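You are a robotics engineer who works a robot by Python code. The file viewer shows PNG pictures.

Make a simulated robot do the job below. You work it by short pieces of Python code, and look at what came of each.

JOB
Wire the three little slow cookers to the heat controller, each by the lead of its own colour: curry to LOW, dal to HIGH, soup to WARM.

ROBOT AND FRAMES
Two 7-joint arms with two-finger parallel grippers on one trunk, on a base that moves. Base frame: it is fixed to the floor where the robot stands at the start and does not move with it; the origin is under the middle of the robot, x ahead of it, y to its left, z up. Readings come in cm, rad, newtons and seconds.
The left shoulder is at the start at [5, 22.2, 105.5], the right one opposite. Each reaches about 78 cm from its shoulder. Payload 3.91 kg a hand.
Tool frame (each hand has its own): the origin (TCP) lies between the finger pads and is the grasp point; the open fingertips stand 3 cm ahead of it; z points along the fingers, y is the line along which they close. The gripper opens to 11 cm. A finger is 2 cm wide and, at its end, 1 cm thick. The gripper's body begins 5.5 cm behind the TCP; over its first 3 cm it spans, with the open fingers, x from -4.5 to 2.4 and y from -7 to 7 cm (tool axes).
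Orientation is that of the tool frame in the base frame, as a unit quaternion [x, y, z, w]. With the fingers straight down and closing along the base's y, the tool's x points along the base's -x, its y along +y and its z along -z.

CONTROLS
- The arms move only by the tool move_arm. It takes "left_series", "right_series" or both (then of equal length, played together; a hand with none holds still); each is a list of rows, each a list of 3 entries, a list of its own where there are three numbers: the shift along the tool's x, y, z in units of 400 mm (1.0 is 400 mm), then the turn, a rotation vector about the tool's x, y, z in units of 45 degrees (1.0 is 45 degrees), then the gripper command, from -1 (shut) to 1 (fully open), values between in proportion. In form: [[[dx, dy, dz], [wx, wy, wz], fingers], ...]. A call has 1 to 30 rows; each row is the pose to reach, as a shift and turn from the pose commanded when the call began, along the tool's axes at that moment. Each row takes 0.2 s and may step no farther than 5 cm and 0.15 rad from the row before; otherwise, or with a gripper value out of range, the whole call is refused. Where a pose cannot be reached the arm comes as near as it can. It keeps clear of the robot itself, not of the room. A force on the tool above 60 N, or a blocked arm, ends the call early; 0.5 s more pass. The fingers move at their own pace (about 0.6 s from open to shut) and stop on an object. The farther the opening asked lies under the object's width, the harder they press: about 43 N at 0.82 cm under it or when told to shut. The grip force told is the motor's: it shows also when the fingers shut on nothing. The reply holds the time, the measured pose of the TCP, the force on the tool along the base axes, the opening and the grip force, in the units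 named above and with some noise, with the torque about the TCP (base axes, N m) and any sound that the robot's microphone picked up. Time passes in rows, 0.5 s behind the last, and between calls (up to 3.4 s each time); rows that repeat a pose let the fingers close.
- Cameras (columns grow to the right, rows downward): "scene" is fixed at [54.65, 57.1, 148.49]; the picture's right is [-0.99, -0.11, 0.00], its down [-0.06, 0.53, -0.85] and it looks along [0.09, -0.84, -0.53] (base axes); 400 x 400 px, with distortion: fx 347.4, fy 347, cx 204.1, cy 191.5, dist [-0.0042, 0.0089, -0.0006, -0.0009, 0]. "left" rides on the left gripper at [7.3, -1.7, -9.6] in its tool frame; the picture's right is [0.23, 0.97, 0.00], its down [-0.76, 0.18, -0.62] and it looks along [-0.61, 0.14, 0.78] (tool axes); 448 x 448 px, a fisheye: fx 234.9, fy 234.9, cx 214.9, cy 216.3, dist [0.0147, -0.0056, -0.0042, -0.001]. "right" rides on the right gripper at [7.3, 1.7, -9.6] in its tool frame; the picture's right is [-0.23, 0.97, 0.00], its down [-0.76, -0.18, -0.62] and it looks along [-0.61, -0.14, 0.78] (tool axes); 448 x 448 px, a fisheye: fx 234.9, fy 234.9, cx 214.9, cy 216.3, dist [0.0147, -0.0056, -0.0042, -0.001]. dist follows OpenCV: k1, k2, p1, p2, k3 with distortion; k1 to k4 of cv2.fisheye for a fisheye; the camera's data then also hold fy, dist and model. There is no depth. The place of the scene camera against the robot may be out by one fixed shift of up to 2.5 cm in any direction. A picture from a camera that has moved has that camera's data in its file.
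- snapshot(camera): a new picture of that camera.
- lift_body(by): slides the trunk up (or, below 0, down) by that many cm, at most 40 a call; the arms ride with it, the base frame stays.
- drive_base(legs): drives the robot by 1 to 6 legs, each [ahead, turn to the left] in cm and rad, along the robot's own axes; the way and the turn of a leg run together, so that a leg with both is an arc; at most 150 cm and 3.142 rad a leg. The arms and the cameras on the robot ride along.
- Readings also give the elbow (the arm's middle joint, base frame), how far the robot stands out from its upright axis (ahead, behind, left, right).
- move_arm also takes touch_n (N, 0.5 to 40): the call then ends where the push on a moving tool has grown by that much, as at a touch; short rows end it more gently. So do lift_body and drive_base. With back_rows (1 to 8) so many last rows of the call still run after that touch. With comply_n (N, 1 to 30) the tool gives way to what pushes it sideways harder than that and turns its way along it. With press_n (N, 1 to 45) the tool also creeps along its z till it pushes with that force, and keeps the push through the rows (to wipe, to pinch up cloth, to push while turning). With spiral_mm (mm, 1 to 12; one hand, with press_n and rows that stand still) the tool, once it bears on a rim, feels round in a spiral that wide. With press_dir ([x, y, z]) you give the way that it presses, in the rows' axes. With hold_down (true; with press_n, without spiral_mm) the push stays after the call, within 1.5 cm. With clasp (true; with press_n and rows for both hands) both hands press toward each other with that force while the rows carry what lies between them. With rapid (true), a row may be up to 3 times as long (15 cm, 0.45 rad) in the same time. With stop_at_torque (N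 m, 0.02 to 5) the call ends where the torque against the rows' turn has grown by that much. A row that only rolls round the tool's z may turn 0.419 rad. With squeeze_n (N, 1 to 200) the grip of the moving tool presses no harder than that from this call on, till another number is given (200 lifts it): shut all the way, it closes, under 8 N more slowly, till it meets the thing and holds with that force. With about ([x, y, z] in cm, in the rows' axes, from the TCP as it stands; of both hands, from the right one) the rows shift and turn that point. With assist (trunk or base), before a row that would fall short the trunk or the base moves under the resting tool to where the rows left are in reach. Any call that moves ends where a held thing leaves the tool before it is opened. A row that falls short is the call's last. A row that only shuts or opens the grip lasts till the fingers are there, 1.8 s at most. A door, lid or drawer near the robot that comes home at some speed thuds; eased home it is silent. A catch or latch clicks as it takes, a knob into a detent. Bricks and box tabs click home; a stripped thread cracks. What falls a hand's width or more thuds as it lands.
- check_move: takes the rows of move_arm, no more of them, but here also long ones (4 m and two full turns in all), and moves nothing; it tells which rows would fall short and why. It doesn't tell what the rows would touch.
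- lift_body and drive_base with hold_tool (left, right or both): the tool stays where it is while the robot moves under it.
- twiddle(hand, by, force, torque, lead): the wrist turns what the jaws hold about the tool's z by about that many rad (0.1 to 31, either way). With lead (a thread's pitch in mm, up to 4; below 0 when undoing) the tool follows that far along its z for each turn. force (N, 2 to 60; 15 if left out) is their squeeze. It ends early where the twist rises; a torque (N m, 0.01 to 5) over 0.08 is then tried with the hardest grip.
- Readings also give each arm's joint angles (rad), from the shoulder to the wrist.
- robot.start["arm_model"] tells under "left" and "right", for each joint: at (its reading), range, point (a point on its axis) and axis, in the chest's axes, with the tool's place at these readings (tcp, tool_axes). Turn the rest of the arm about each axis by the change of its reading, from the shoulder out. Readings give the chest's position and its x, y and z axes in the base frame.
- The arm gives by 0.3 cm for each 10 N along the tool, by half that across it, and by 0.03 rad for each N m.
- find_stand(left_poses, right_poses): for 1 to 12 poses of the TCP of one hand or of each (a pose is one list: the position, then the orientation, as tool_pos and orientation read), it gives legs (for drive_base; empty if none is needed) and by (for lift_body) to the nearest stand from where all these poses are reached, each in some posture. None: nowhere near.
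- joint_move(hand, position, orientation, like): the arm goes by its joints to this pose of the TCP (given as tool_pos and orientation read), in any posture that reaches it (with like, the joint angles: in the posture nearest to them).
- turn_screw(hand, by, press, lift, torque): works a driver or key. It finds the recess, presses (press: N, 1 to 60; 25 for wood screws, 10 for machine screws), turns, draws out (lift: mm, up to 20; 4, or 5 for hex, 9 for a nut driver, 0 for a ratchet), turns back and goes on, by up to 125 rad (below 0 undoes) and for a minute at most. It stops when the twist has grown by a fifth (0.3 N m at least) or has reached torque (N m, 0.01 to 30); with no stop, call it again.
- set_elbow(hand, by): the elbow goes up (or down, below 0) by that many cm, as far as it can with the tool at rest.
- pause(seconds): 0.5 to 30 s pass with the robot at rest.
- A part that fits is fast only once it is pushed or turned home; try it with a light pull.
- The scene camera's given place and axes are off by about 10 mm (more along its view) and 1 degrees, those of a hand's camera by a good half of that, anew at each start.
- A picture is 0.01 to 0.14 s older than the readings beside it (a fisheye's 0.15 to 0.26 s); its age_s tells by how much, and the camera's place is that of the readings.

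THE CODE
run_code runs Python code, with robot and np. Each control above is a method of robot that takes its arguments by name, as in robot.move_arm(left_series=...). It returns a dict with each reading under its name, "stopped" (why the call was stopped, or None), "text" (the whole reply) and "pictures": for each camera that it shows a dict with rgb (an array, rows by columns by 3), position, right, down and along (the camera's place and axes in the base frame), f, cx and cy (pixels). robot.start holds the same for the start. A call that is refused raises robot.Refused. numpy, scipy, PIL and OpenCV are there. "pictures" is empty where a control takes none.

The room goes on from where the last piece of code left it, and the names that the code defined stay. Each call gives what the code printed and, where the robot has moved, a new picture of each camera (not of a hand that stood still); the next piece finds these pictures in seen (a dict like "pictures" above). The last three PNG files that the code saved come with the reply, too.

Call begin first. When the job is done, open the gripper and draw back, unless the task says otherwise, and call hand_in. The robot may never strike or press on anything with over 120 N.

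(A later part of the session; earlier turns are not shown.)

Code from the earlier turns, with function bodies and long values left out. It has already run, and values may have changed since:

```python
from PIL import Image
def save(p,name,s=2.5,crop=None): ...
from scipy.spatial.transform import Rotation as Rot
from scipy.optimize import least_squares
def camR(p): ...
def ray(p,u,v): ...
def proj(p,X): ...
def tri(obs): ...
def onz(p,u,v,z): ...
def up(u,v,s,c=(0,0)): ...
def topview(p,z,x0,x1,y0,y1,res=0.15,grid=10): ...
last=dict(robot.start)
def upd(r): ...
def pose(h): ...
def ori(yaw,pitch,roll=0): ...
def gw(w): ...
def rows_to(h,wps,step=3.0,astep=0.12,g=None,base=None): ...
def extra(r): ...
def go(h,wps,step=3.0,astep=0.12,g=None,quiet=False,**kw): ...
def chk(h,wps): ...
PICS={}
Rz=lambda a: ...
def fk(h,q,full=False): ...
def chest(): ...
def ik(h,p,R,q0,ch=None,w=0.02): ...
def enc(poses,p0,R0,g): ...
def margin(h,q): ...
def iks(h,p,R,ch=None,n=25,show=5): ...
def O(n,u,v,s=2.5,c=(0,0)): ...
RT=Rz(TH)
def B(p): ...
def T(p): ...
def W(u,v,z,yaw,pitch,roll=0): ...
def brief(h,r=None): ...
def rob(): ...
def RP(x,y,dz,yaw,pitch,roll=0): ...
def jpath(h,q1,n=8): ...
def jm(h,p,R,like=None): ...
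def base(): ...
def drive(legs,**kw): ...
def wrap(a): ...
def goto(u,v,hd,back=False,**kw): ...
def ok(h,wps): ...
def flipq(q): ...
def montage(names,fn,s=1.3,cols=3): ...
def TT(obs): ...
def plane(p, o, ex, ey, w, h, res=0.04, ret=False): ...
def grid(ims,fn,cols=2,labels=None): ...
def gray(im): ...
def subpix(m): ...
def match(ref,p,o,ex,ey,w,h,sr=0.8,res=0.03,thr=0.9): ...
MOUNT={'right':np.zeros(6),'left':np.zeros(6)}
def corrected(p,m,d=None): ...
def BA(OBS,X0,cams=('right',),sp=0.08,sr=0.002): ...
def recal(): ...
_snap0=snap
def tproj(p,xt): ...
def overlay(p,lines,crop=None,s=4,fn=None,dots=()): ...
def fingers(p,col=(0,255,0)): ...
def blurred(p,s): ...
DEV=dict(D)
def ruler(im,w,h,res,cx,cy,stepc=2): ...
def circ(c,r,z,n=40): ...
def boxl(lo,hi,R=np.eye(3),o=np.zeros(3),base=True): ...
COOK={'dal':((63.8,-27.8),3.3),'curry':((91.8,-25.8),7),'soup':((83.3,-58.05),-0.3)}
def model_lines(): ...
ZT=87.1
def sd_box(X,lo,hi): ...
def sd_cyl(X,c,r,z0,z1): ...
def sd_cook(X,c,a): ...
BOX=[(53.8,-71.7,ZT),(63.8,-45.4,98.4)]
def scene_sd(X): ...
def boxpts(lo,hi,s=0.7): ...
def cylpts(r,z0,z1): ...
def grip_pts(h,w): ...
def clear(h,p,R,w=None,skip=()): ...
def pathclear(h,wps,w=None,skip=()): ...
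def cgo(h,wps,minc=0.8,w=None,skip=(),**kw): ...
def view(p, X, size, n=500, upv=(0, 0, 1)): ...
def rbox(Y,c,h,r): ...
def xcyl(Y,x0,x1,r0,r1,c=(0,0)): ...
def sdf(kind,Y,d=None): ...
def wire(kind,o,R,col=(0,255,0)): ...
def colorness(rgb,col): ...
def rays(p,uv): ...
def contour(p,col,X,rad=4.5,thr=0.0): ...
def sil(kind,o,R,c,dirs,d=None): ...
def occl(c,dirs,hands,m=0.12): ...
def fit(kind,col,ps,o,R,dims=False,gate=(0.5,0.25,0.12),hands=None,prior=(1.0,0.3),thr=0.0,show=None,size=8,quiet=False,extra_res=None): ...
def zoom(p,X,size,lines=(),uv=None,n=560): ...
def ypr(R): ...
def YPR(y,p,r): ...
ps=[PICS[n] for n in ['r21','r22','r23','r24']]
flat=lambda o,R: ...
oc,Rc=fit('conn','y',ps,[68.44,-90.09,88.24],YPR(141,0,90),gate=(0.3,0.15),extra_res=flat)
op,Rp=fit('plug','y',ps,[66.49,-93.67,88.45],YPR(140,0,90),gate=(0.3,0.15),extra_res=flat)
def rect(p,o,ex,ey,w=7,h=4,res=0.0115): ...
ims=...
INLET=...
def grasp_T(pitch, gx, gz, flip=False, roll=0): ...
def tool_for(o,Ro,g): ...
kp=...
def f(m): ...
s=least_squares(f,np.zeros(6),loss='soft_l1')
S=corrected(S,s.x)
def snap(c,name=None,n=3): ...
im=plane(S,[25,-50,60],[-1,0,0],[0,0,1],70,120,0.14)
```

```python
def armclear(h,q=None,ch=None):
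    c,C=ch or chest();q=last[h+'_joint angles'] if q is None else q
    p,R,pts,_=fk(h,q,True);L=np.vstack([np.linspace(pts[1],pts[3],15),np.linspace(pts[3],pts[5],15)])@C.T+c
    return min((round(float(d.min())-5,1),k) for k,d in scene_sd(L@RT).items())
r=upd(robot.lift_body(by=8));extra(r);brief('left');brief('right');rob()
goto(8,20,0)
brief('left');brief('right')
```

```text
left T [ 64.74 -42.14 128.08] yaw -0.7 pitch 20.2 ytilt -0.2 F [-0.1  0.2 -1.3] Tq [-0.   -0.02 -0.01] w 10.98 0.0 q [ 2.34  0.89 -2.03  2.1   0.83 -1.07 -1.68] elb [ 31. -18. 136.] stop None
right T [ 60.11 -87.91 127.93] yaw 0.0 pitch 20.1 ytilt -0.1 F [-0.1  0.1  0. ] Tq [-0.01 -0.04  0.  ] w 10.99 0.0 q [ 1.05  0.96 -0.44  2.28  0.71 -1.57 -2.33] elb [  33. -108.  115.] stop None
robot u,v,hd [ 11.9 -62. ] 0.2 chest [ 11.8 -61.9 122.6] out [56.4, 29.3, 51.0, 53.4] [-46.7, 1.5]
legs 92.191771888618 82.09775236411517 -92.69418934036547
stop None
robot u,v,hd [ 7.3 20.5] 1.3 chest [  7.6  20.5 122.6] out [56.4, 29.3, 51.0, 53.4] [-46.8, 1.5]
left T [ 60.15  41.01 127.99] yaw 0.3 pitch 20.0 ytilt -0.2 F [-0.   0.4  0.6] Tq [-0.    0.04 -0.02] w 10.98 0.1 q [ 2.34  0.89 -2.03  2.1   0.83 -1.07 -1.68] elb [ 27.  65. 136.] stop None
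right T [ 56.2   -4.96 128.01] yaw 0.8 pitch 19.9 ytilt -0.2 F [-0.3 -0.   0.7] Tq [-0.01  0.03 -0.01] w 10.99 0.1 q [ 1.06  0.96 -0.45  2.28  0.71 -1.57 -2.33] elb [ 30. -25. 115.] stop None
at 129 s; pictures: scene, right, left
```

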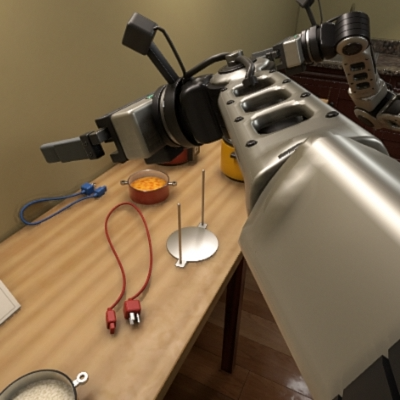

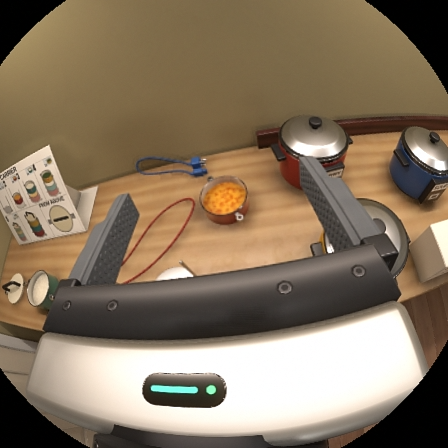

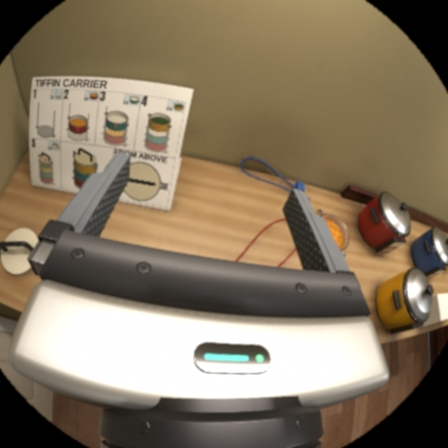

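```python
r=upd(robot.set_elbow(hand='left',by=-14));extra(r);brief('left')
r=upd(robot.set_elbow(hand='right',by=10));extra(r);brief('right')
drive([[21,-1]])
print(armclear('left'),armclear('right'))
cgo('right',[W(84,4,116,0,30)]);print(armclear('right'))
def settle(h=None,n=3):
    # average the noisy readings while at rest
    rs=[robot.pause(seconds=0.5) for i in range(n)];upd(rs[-1])
    for hh in ('left','right'):
        last[hh+'_tool_pos']=np.mean([r[hh+'_tool_pos'] for r in rs],0).tolist()
        last[hh+'_orientation']=Rot.from_quat([r[hh+'_orientation'] for r in rs]).mean().as_quat().tolist()
        for k in('_contact_force','_wrist_torque'): last[hh+k]=np.mean([r[hh+k] for r in rs],0).round(2).tolist()
    return rs
rs=settle(n=6)
for r in rs: print(r['right_tool_pos'],r['right_orientation'],r['right_contact_force'],r['chest position'],r['right_joint angles'])
p=snap('right','r25');save(p,'a.png')
t,R=Rot.from_quat(rs[-1]['right_orientation']).as_matrix(),None
print(t.T@(p['raw']['position']-rs[-1]['right_tool_pos']),t.T@camR(p['raw']))
t,R=pose('right');print(R.T@(p['raw']['position']-t),R.T@camR(p['raw']))
```

```text
left T [ 60.31  41.04 128.13] yaw 0.2 pitch 20.0 ytilt -0.2 F [ 0.1 -0.2 -0.8] Tq [-0.02 -0.02  0.  ] w 10.98 0.1 q [ 1.5   0.87 -1.04  2.1   0.66 -1.44 -2.09] elb [ 32.  65. 122.] stop None
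right T [ 56.3   -4.83 128.01] yaw 0.7 pitch 20.0 ytilt -0.3 F [ 0.3 -0.2 -0.6] Tq [ 0.02  0.01 -0.03] w 10.99 0.1 q [ 1.72  1.24 -1.26  2.28  0.83 -1.27 -2.03] elb [ 25. -29. 125.] stop None
stop None
robot u,v,hd [29.1 20.8] 0.1 chest [ 29.4  20.8 123. ] out [56.6, 29.3, 50.7, 56.2] [-47.2, 1.1]
(22.2, 'card') (20.8, 'dal')
right T [ 83.72   3.75 116.08] yaw -0.2 pitch 30.2 ytilt 0.1 F [-1.  -0.5 -0.1] Tq [ 0.03 -0.03  0.01] w 10.99 0.0 q [ 1.52  0.84 -1.42  2.06  0.61 -1.34 -1.86] elb [ 55. -22. 122.] stop None
(14.4, 'dal')
[79.69, -25.53, 116.28] [0.853, -0.153, 0.492, 0.089] [0.2, 0.8, 0.8] [34.46, 9.36, 122.9] [1.525, 0.846, -1.419, 2.063, 0.607, -1.333, -1.857]
[79.7, -25.54, 116.29] [0.852, -0.153, 0.492, 0.089] [-0.4, -0.3, -0.3] [34.46, 9.36, 122.9] [1.525, 0.846, -1.419, 2.063, 0.607, -1.333, -1.857]
[79.7, -25.54, 116.28] [0.852, -0.153, 0.492, 0.089] [0.4, 0.0, -0.2] [34.46, 9.36, 122.9] [1.525, 0.846, -1.419, 2.063, 0.607, -1.333, -1.857]
[79.7, -25.54, 116.28] [0.852, -0.153, 0.492, 0.089] [1.4, 0.4, 0.0] [34.46, 9.36, 122.9] [1.525, 0.846, -1.419, 2.063, 0.607, -1.333, -1.857]
[79.7, -25.53, 116.28] [0.853, -0.152, 0.492, 0.089] [0.3, -0.2, -0.5] [34.46, 9.36, 122.9] [1.525, 0.846, -1.419, 2.063, 0.607, -1.333, -1.857]
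[79.7, -25.53, 116.28] [0.853, -0.152, 0.492, 0.089] [-0.7, 0.4, -0.6] [34.46, 9.36, 122.9] [1.525, 0.846, -1.419, 2.063, 0.607, -1.333, -1.857]
[ 7.358  1.694 -9.204] [[-0.229 -0.761 -0.606]
 [ 0.973 -0.182 -0.139]
 [-0.005 -0.622  0.783]]
[ 7.362  1.687 -9.199] [[-0.228 -0.761 -0.607]
 [ 0.974 -0.181 -0.139]
 [-0.004 -0.623  0.783]]
at 139 s; pictures: scene, right, left, a.png
```

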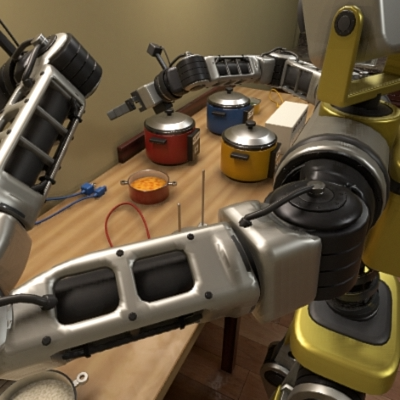

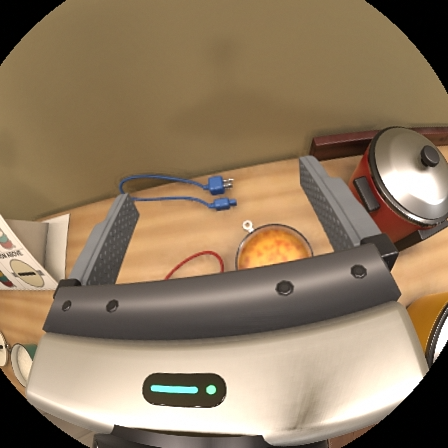

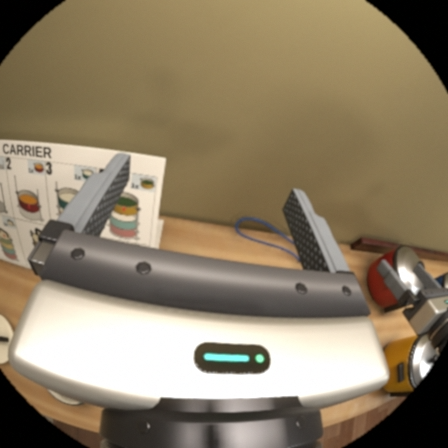

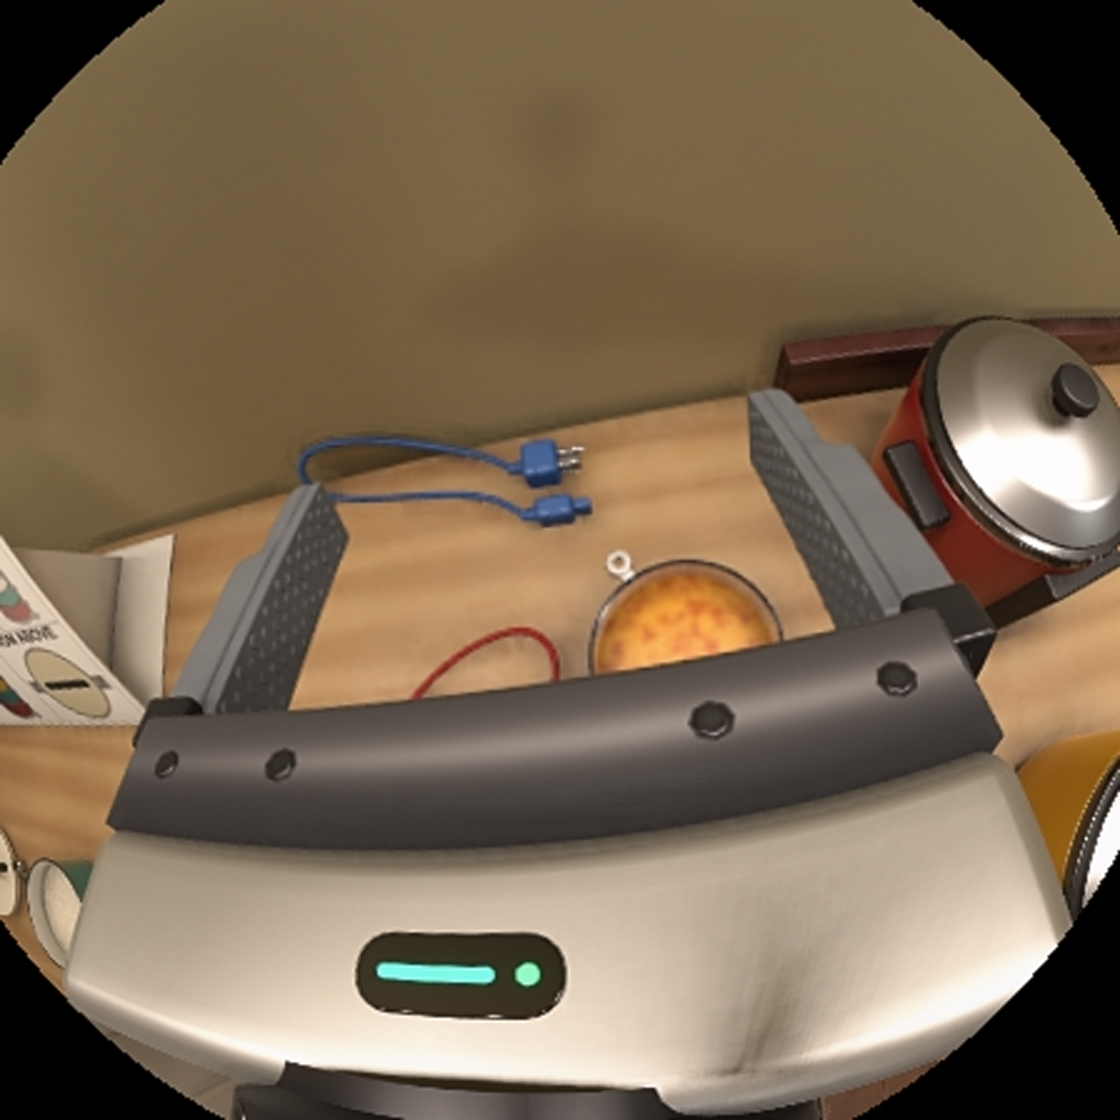

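```python
for n,p in PICS.items():
    if 'tool' in p:
        t,R=p['tool'];Rc_=R.T@camR(p['raw']);s=1 if n[0]=='r' else -1
        print(n,(R.T@(p['raw']['position']-t)).round(2),np.degrees(Rot.from_matrix(Rc_).as_rotvec()).round(2),'dev',DEV[n].round(3) if n in DEV else '')
c,C=chest();pp,R=fk('right',last['right_joint angles']);print(C@pp+c,last['right_tool_pos'])
```

```text
r2 [ 7.37  1.63 -9.54] [-27.34 -34.64  98.77] dev [-0.004  0.004  0.006  0.     0.    -0.001]
r3 [ 7.34  1.48 -9.48] [-27.26 -34.64  98.6 ] dev [ 0.003  0.015 -0.016 -0.     0.     0.001]
r4 [ 7.33  1.47 -9.45] [-27.53 -34.57  98.78] dev [-0.019  0.017  0.002  0.001  0.    -0.   ]
l2 [ 7.22 -1.7  -9.64] [-32.54 -25.86  73.74] dev 
l3 [ 7.2  -1.57 -9.63] [-32.46 -25.75  73.86] dev 
r5 [ 7.32  1.49 -9.62] [-27.19 -34.66  98.71] dev [ 0.063  0.032  0.033 -0.001 -0.002  0.004]
r6 [ 7.34  1.68 -9.41] [-27.47 -34.69  98.71] dev [-0.003 -0.036  0.034 -0.001 -0.    -0.001]
l4 [ 7.42 -1.62 -9.5 ] [-32.54 -25.87  73.7 ] dev 
r7 [ 7.21  1.67 -9.34] [-27.42 -34.52  98.72] dev [-0.014 -0.038  0.02  -0.    -0.    -0.002]
l5 [ 7.38 -1.84 -9.66] [-32.47 -25.93  73.83] dev 
r8 [ 7.27  1.57 -9.54] [-27.46 -34.31  98.73] dev [ 0.044 -0.063  0.023  0.     0.001  0.001]
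r9 [ 7.37  1.52 -9.45] [-27.37 -34.48  98.84] dev [-0.013 -0.118 -0.039  0.002  0.001  0.   ]
r10 [ 7.21  1.62 -9.35] [-27.37 -34.44  98.73] dev [-0.006  0.035  0.025  0.    -0.    -0.   ]
r11 [ 7.26  1.79 -9.39] [-27.2  -34.74  98.71] dev [-0.006  0.058 -0.016 -0.    -0.     0.001]
r12 [ 7.2   1.69 -9.27] [-27.32 -34.65  98.75] dev [-0.056  0.008  0.077 -0.    -0.001 -0.001]
r13 [ 7.31  1.57 -9.39] [-27.38 -34.45  98.8 ] dev [-0.009 -0.014 -0.043 -0.     0.     0.001]
r14 [ 7.38  1.84 -9.49] [-27.25 -34.57  98.76] dev [ 0.136  0.079 -0.028 -0.     0.    -0.   ]
r15 [ 7.3   1.65 -9.35] [-27.45 -34.58  98.77] dev [ 0.015  0.017  0.014 -0.001  0.    -0.   ]
r16 [ 7.26  1.54 -9.28] [-27.32 -34.47  98.85] dev [-0.031 -0.028  0.001 -0.     0.    -0.   ]
r17 [ 7.42  1.71 -9.48] [-27.37 -34.64  98.75] dev [-0.041 -0.013 -0.072 -0.    -0.    -0.   ]
r18 [ 7.39  1.52 -9.3 ] [-27.4  -34.52  98.67] dev 
l6 [ 7.24 -1.78 -9.53] [-32.59 -25.71  73.84] dev [ 0.013 -0.037  0.007 -0.    -0.    -0.001]
l7 [ 7.28 -1.6  -9.52] [-32.43 -25.7   73.73] dev [-0.001  0.059 -0.021  0.     0.001  0.   ]
l8 [ 7.26 -1.67 -9.59] [-32.57 -25.71  73.77] dev [ 0.056  0.016  0.01  -0.    -0.     0.001]
l9 [ 7.21 -1.65 -9.52] [-32.53 -25.73  73.7 ] dev [-0.083  0.057  0.071  0.    -0.001  0.001]
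l10 [ 7.37 -1.65 -9.45] [-32.6  -25.73  73.87] dev [-0.018  0.032 -0.062 -0.001  0.001 -0.   ]
l11 [ 7.3  -1.78 -9.62] [-32.55 -25.69  73.76] dev [ 0.121 -0.055  0.003  0.001 -0.001 -0.001]
l12 [ 7.45 -1.79 -9.61] [-32.33 -25.88  73.73] dev [-0.104 -0.049 -0.013 -0.     0.    -0.001]
r19 [ 7.22  1.81 -9.48] [-27.58 -34.64  98.72] dev 
r20 [ 7.32  1.67 -9.24] [-27.25 -34.73  98.55] dev 
r21 [ 7.3   1.6  -9.54] [-27.43 -34.55  98.77] dev 
r22 [ 7.48  1.59 -9.69] [-27.46 -34.5   98.85] dev 
r23 [ 7.38  1.72 -9.47] [-27.39 -34.5   98.88] dev 
r24 [ 7.25  1.67 -9.33] [-27.28 -34.48  98.78] dev 
r25 [ 7.36  1.69 -9.2 ] [-27.55 -34.36  98.88] dev 
[ 79.665 -25.531 116.186] [79.69833333333332, -25.535, 116.28166666666665]
at 139 s; pictures: none, as the robot has not moved
```

```python
CT={}
for h in('left','right'):
    L=[(p['tool'][1].T@(p['raw']['position']-p['tool'][0]),p['tool'][1].T@camR(p['raw'])) for n,p in PICS.items() if 'tool' in p and p['cam']==h]
    CT[h]=(np.mean([a for a,b in L],0),Rot.from_matrix([b for a,b in L]).mean().as_matrix());print(h,CT[h][0])
def tool_from_cam(p):
    a,Rm=CT[p['cam']];R=Rot.from_matrix(camR(p['raw'])@Rm.T).as_matrix();return p['raw']['position']-R@a,R
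def snap(c,name=None,n=3):
    p=corrected(_snap0(c,None,n),MOUNT[c]);H={h:pose(h) for h in('left','right')}
    if c!='scene': p['read']=p['tool'];p['tool']=tool_from_cam(p);H[c]=p['tool']
    p['hands']=[(*H[h],last[h+'_width']) for h in ('left','right')]
    if name: PICS[name]=p
    return p
for u,v in [(620,415),(450,452),(700,400),(200,520)]: print(T(onz(*O('r25',u,v),ZT)))
cgo('right',[W(94,8,100,8,45)]);print(armclear('right'));settle(n=1);p=snap('right','r26');save(p,'a.png')
cgo('right',[W(92,16,98,15,35)]);print(armclear('right'));settle(n=1);p=snap('right','r27');save(p,'b.png')
```

```text
left [ 7.302 -1.695 -9.569]
right [ 7.316  1.634 -9.42 ]
[105.164  -0.183  87.1  ]
[105.073  14.266  87.1  ]
[105.178  -6.886  87.1  ]
[104.661  41.456  87.1  ]
right T [ 94.3    8.24 100.19] yaw 7.8 pitch 44.8 ytilt -0.1 F [-0.5  0.1 -0.4] Tq [0.01 0.01 0.01] w 10.99 0.1 q [ 1.36  0.5  -1.55  1.35  0.77 -0.91 -2.16] elb [ 61. -14. 117.] stop None
(10.5, 'rods')
right T [91.87 16.22 97.81] yaw 15.2 pitch 35.4 ytilt 0.2 F [ 0.9  0.1 -0.4] Tq [-0.03  0.01 -0.01] w 10.99 0.1 q [ 1.25  0.41 -1.56  1.43  0.42 -0.84 -1.96] elb [ 61. -11. 114.] stop None
(4.4, 'rods')
at 143 s; pictures: scene, right, a.png, b.png
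```

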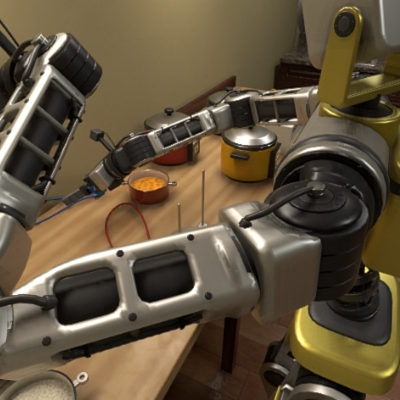

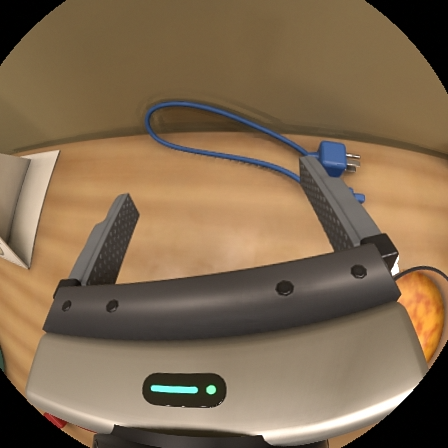

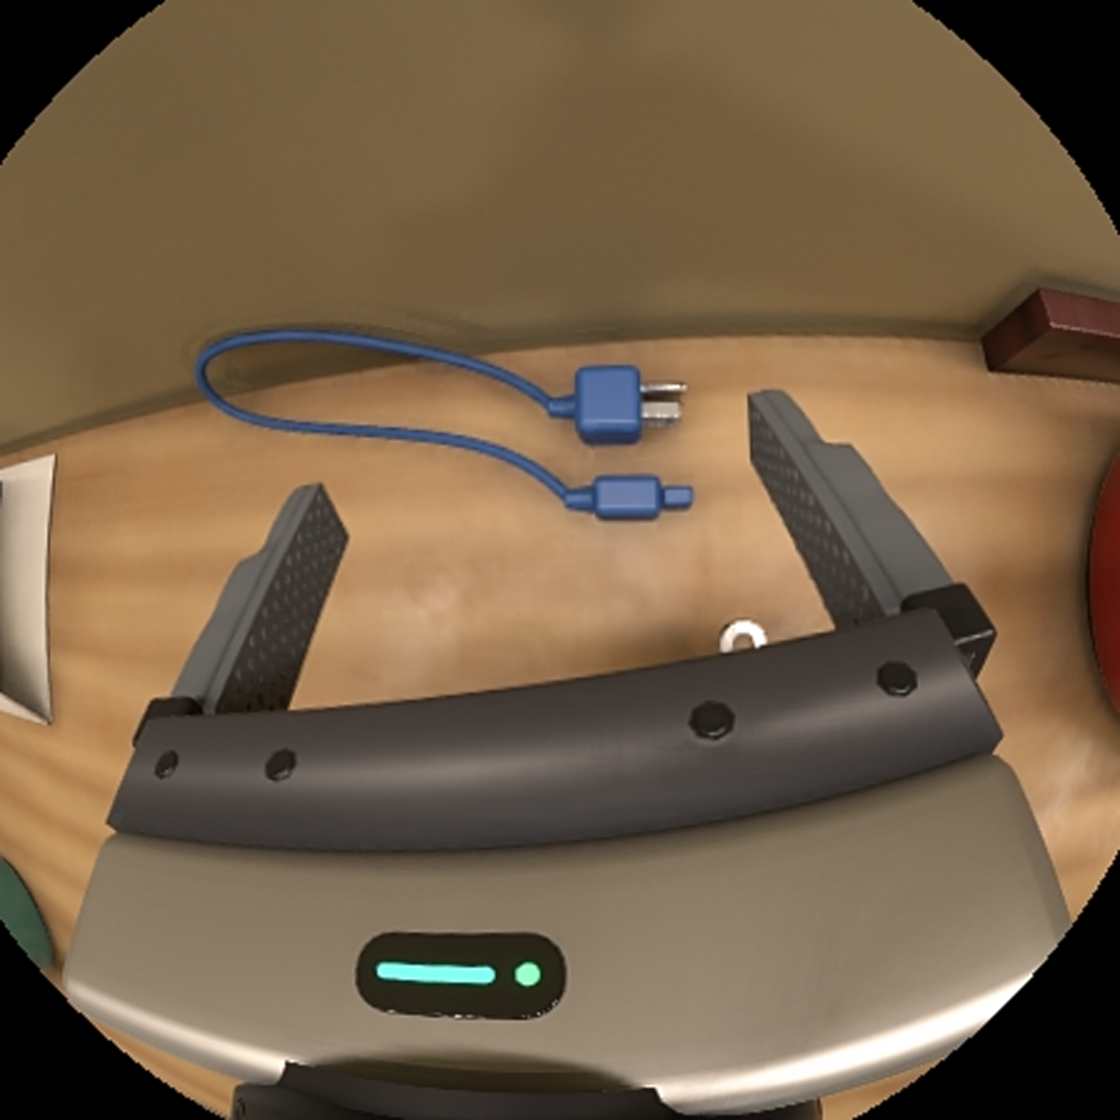

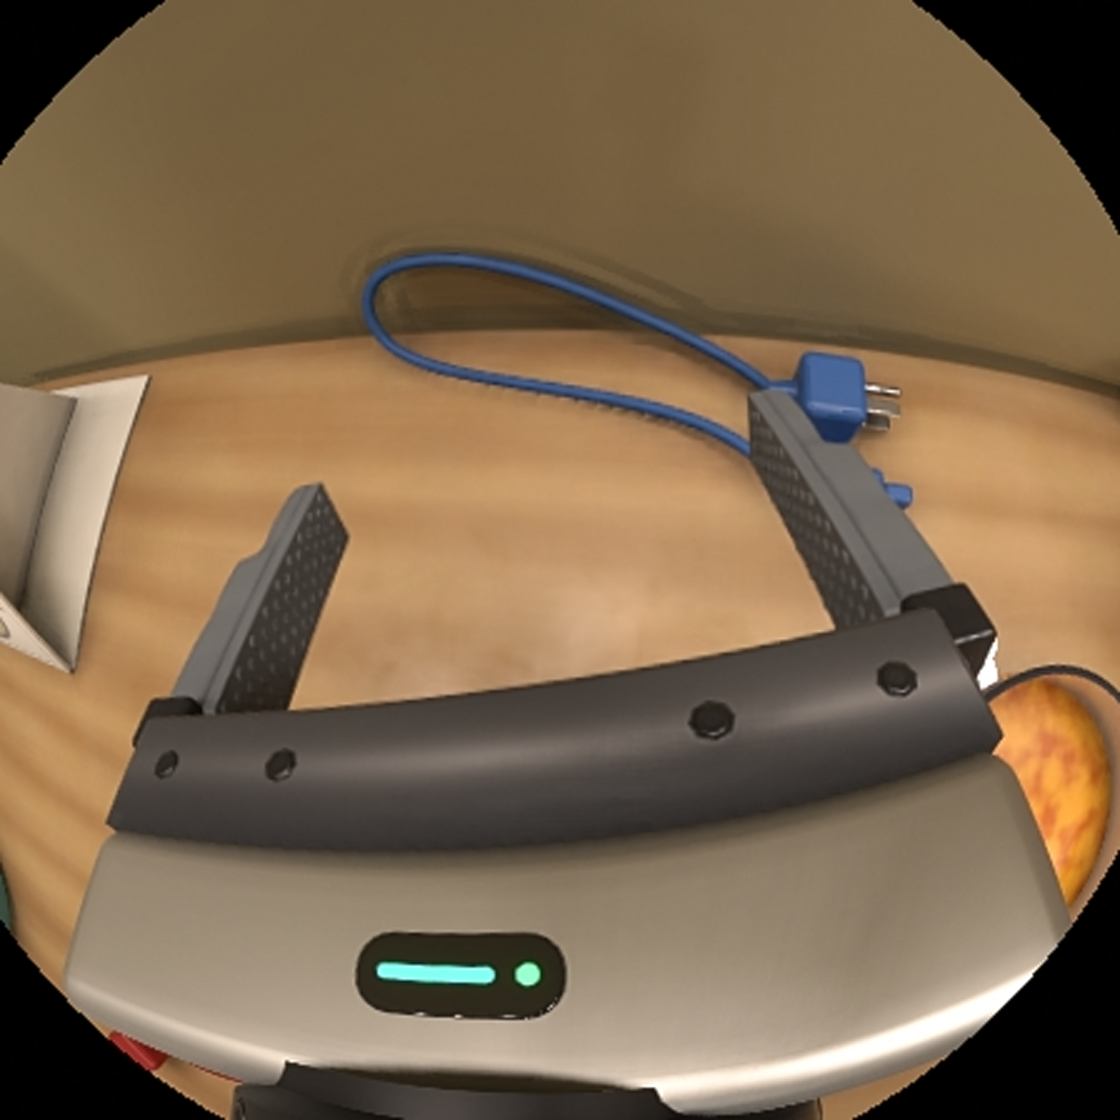

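```python
cgo('right',[W(90,10,106,8,45)]);print(armclear('right'))
def ikpath(h,wps,q=None,ch=None):
    q=np.array(last[h+'_joint angles']) if q is None else q;out=[]
    for p,R in rows_to(h,wps,4,0.25):
        q,e=ik(h,p,R,q,ch,w=0.05);out.append((q,e,armclear(h,q,ch)))
    return out
def cgo(h,wps,minc=0.8,w=None,skip=(),mina=2.5,**kw):
    c=pathclear(h,wps,w,skip)
    if c[0][0]<2.5: print('clear',c)
    if c[0][0]<minc: raise RuntimeError('too close')
    a=min(o[2] for o in ikpath(h,wps))
    if a[0]<6: print('arm clear (predicted)',a)
    if a[0]<mina: raise RuntimeError('arm too close')
    if not ok(h,wps): raise RuntimeError('not in reach')
    r=go(h,wps,**kw);a=armclear(h)
    if a[0]<6: print('arm clear',a)
    return r
ps=[PICS[n] for n in['r25','r26','r27']]
print(TT([O('r25',555,510),O('r26',626,497)]),TT([O('r25',539,461),O('r26',608,402),O('r27',832,390)]))
bc,Rbc=fit('conn','b',ps,[97.3,5.2,88.25],YPR(-95,0,90),show='a.png',extra_res=flat)
bp,Rbp=fit('plug','b',ps,[101.3,5.4,88.4],YPR(-95,0,90),show='b.png',extra_res=flat)
print('apex',TT([O('r26',203,372),O('r27',369,302),O('r25',303,465),O('r6',458,412)]))
print('top',TT([O('r26',270,336),O('r27',440,259),O('r6',487,399)]))
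```

```text
right T [ 89.88   9.69 106.02] yaw 8.4 pitch 44.9 ytilt -0.4 F [ 0.2 -0.   0.3] Tq [-0.01  0.02 -0.01] w 10.99 0.0 q [ 1.44  0.58 -1.5   1.61  0.8  -1.1  -2.09] elb [ 60. -16. 119.] stop None
(12.4, 'rods')
(array([97.5 ,  6.17, 87.96]), [0.3, 0.6]) (array([101.19,   6.64,  89.4 ]), [0.4, 1.1, 0.5])
conn o [97.45  4.82 87.72] ypr [-92.2  -0.   95. ] n [33, 134, 11] med res 0.034 
plug o [101.31   5.28  88.29] ypr [-93.2  -0.   90. ] n [20, 83, 65] med res 0.036 
apex (array([105.45,  27.41,  89.74]), [2.1, 1.8, 1.8, 0.6])
top (array([106.44,  23.26,  90.7 ]), [3.9, 2.2, 0.8])
at 144 s; pictures: scene, right, a.png, b.png
```

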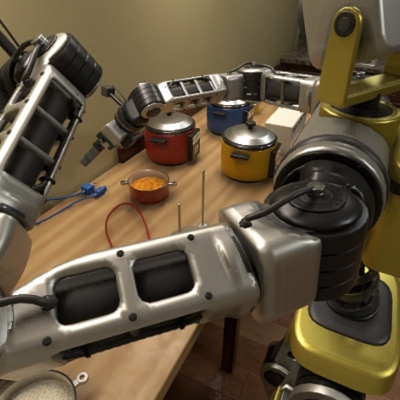

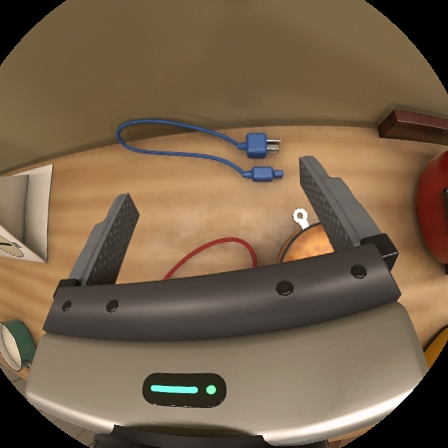

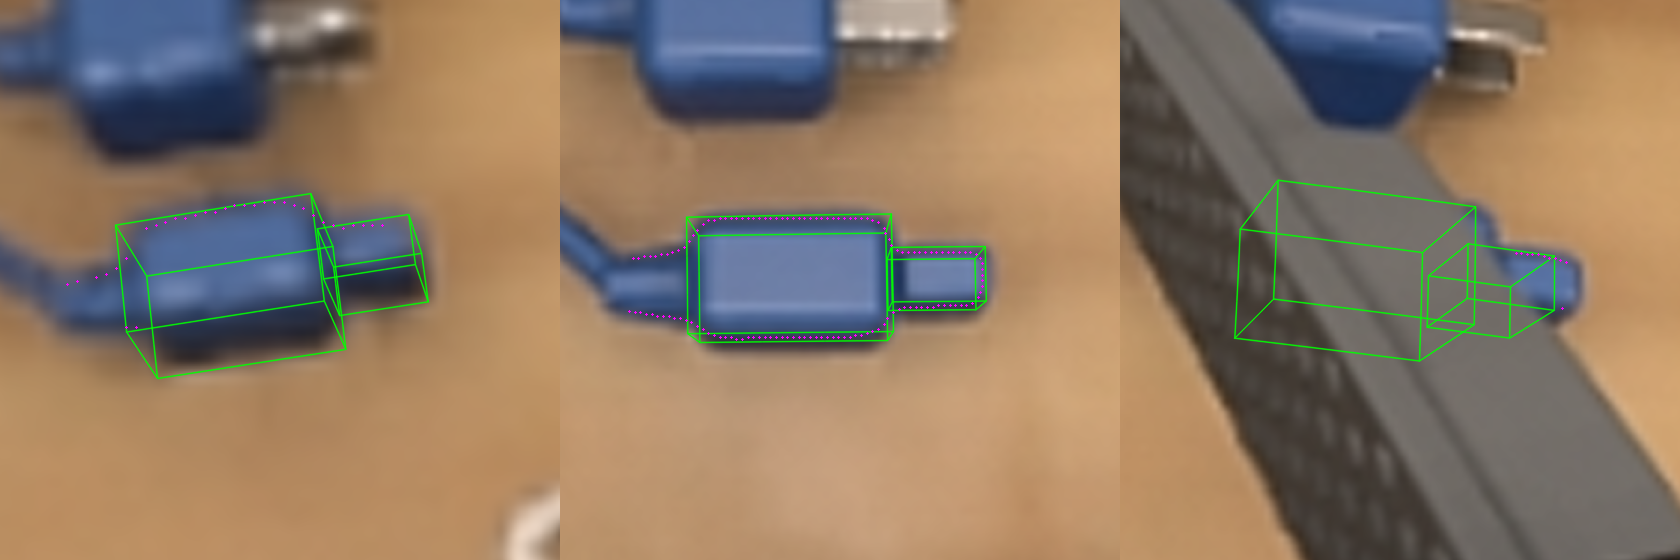

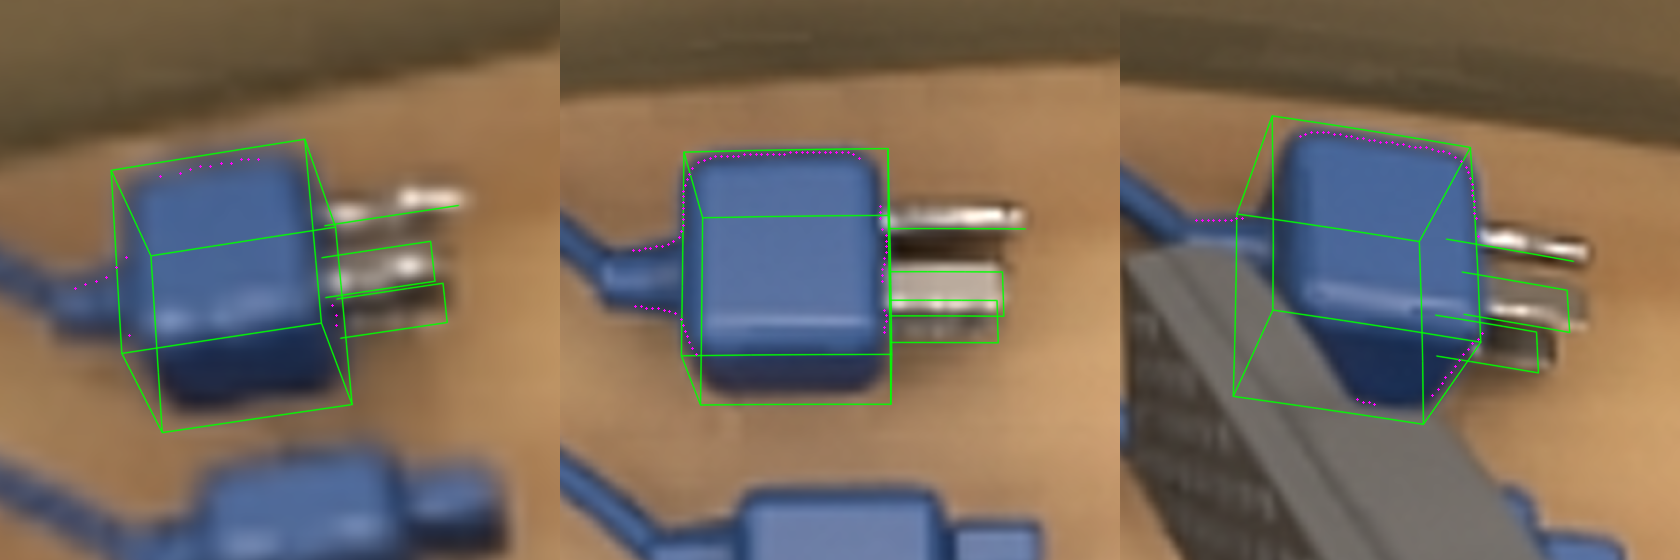

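```python
snap('right','r28')
cgo('right',[W(82,2,120,0,45)])
drive([[-10,0]])
brief('left');brief('right')
for h,w in [('right',W(64,34,112,20,75)),('right',W(64,36,90,110,88)),('left',W(66,40,112,60,85)),('left',W(66,40,90,110,85))]:
    print(h);o=iks(h,*w,n=30,show=0)
    for m,q,e in [x for x in o if x[2][2]>116][:4]: print('  %.2f'%m,q.round(2),T(e).round(0),armclear(h,q))
```

```text
right T [ 81.85   2.19 119.92] yaw -0.3 pitch 45.0 ytilt -0.0 F [ 0.4 -0.   0.4] Tq [0.01 0.   0.  ] w 10.99 0.0 q [ 1.67  0.84 -1.35  1.96  1.04 -1.47 -2.04] elb [ 55. -22. 126.] stop None
stop None
robot u,v,hd [19.3 20.7] -0.0 chest [ 19.   20.8 123.3] out [56.3, 29.3, 50.7, 49.6] [-47.5, 0.7]
left T [ 72.07  40.3  127.98] yaw -0.9 pitch 20.0 ytilt -0.2 F [-0.8  0.  -0.1] Tq [ 0.   -0.01  0.02] w 10.98 0.0 q [ 1.46  0.87 -1.02  2.11  0.64 -1.44 -2.1 ] elb [ 44.  64. 122.] stop None
right T [ 71.75   2.17 119.95] yaw -0.3 pitch 45.0 ytilt -0.0 F [-0.7  0.4 -0.4] Tq [ 0.02  0.02 -0.01] w 10.99 0.1 q [ 1.67  0.84 -1.35  1.96  1.04 -1.47 -2.04] elb [ 45. -22. 126.] stop None
right
  0.28 [ 1.74 -0.12 -1.54  1.28 -1.64  1.5   1.07] [ 53.   4. 128.] (20.4, 'rods')
  0.28 [ 1.8  -0.12 -1.62  1.28 -1.56  1.44  1.07] [ 53.   4. 130.] (21.0, 'rods')
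  0.28 [ 1.72 -0.12 -1.51  1.28 -1.67  1.52  1.06] [ 53.   4. 128.] (20.1, 'rods')
  0.28 [ 1.72 -0.12 -1.51  1.28 -1.67  1.52  1.06] [ 53.   4. 128.] (20.1, 'rods')
right
left
  0.54 [ 2.06  0.66 -2.    1.68 -1.28  1.46  1.96] [ 46.  60. 134.] (19.9, 'card')
  0.43 [ 1.92  0.7  -1.8   1.68 -1.38  1.58  1.99] [ 47.  61. 131.] (19.9, 'card')
  0.41 [ 2.17  0.61 -2.16  1.68 -1.18  1.37  1.93] [ 45.  59. 137.] (19.9, 'card')
  0.39 [ 2.19  0.6  -2.18  1.68 -1.17  1.35  1.92] [ 45.  59. 137.] (19.9, 'card')
left
  0.69 [ 1.4   0.63 -1.8   1.52  1.42 -1.32 -0.29] [ 49.  59. 119.] (12.8, 'card')
  0.64 [ 1.34  0.64 -1.71  1.52  1.37 -1.37 -0.3 ] [ 48.  59. 117.] (12.8, 'card')
  0.14 [ 1.61  0.56 -2.12  1.52 -1.53  1.13  2.87] [ 50.  57. 123.] (12.8, 'card')
at 147 s; pictures: scene, right, left
```

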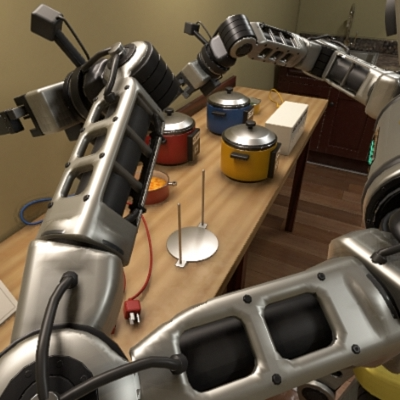

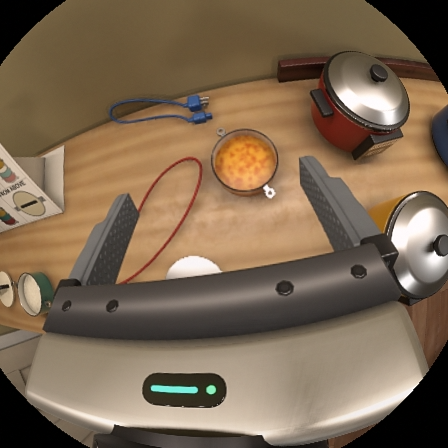

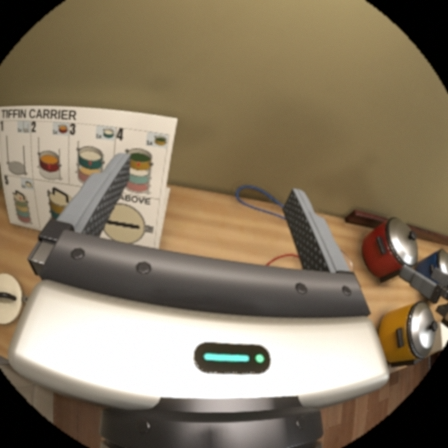

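```python
print('gtin ear',TT([O('l4',440,577),O('r6',137,662),O('r2',66,779)]),T(onz(*O('l4',338,478),91.2)),T(onz(PICS['s1'],*up(247,1133,3),91.2)))
print('card',T(onz(*O('l4',588,485),ZT)),T(onz(*O('l4',293,355),ZT)),TT([O('l4',695,245),O('r6',248,295)]),T(onz(*O('r26',55,455),ZT)))
cgo('left',[W(68,40,116,20,60),W(66,40,104,50,70)]);settle(n=1);p=snap('left','l13');save(p,'a.png')
```

```text
gtin ear (array([61.56, 52.06, 91.03]), [1.2, 0.8, 0.3]) [66.58  65.979 91.2  ] [61.471 52.405 91.2  ]
card [85.143 45.084 87.1  ] [85.36  87.542 87.1  ] (array([ 99.04,  44.98, 113.5 ]), [0.0, 0.0]) [103.83   45.837  87.1  ]
left T [ 66.03  39.7  104.23] yaw 50.2 pitch 69.8 ytilt 0.2 F [-0.1  0.3  0.3] Tq [-0.01 -0.03 -0.01] w 10.98 0.1 q [ 1.36  0.67 -1.36  1.84  1.1  -1.83 -1.19] elb [ 48.  60. 119.] stop None
at 150 s; pictures: scene, left, a.png
```

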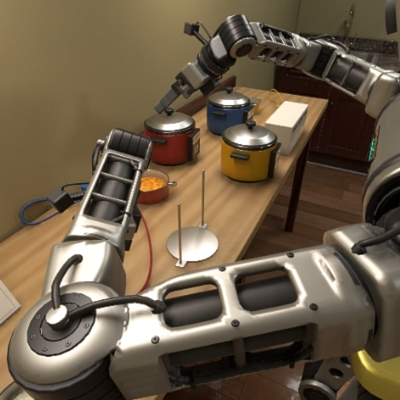

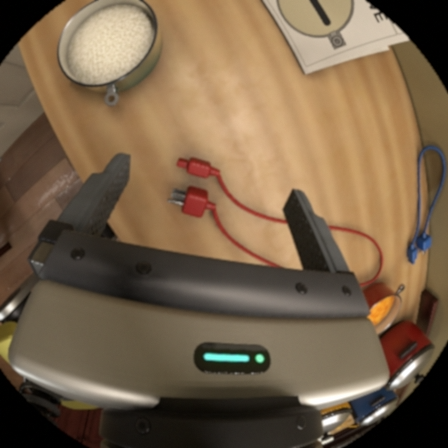

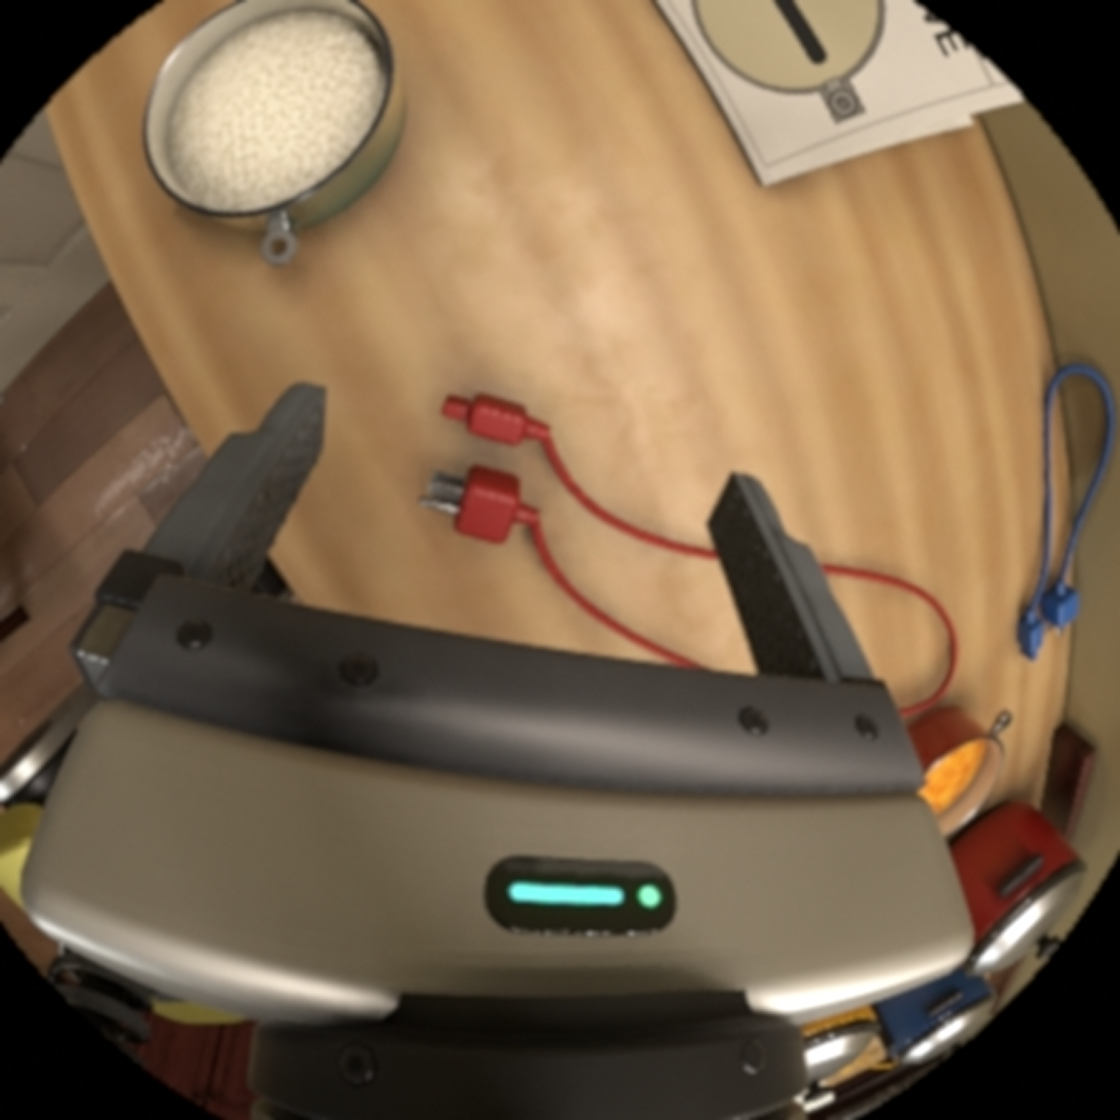

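```python
def scene_sd(X):
    d={'table':sd_box(X,(51.3,-120,82.5),(105,100,ZT)),'wall':104.9-X[:,0],'lwall':99-X[:,1],'rail':sd_box(X,(102.5,-119,ZT),(105,-10,93)),'box':sd_box(X,*BOX),
       'ytin':np.minimum(sd_cyl(X,(83.6,-82.8),5.8,ZT,92.6),sd_box((X-[83.6,-82.8,0])@Rz(60),(-8.5,-1,90),(8.5,1,91.6))),
       'rtin':np.minimum(sd_cyl(X,(84.7,-0.9),5.8,ZT,92.6),sd_box((X-[84.7,-0.9,0])@Rz(25),(-8.5,-1,90),(8.5,1,91.6))),
       'rods':np.minimum.reduce([sd_cyl(X,(63.7,5.8),0.6,ZT,104.6),sd_cyl(X,(61.9,20.6),0.6,ZT,104.6),sd_cyl(X,(62.8,13.2),6.5,ZT,88)]),
       'gtin':np.minimum(sd_cyl(X,(64,59.1),5.9,ZT,92.6),sd_box((X-[64,59.1,0])@Rz(70),(-8.5,-1,90),(8.5,1,91.6))),'glid':sd_cyl(X,(66,80),10,ZT,93),
       'card':np.maximum(sd_box(X,(85,44.8,ZT),(105,88,114)),(85-X[:,0])*0.883+(X[:,2]-ZT)*0.469)}
    for k,(c,a) in COOK.items(): d[k]=sd_cook(X,c,a)
    return d
rc0=T(onz(*O('l13',470,412),88.25));rp0=T(onz(*O('l13',461,499),88.4));print(rc0,rp0)
cgo('left',[W(66,39,97,130,75)]);settle(n=1);p=snap('left','l14')
cgo('left',[W(66,39,95,140,88)]);settle(n=1);p=snap('left','l15');save(p,'c.png')
ps=[PICS[n] for n in['l13','l14','l15']]
rc,Rrc=fit('conn','r',ps,rc0,YPR(140,0,90),show='a.png',extra_res=flat)
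rp,Rrp=fit('plug','r',ps,rp0,YPR(140,0,90),show='b.png',extra_res=flat)
```

```text
[65.059 41.232 88.25 ] [62.568 37.665 88.4  ]
left T [66.04 39.32 96.72] yaw 130.3 pitch 74.6 ytilt -0.1 F [ 0.6 -0.6  0.4] Tq [0.   0.   0.03] w 10.98 0.1 q [ 1.32  0.54 -1.47  1.44  1.37 -1.78  0.03] elb [ 50.  57. 117.] stop None
left T [65.93 38.94 95.16] yaw 140.0 pitch 88.1 ytilt -0.2 F [0.4 1.1 1. ] Tq [0.01 0.   0.02] w 10.98 0.1 q [ 1.23  0.67 -1.4   1.6   1.32 -1.57  0.21] elb [ 47.  60. 116.] stop None
conn o [65.08 41.19 88.05] ypr [135.2   0.   84. ] n [114, 141, 147] med res 0.029 
plug o [62.67 37.75 88.49] ypr [134.5   0.   83.2] n [102, 120, 140] med res 0.035
at 155 s; pictures: scene, left, c.png, a.png, b.png
```

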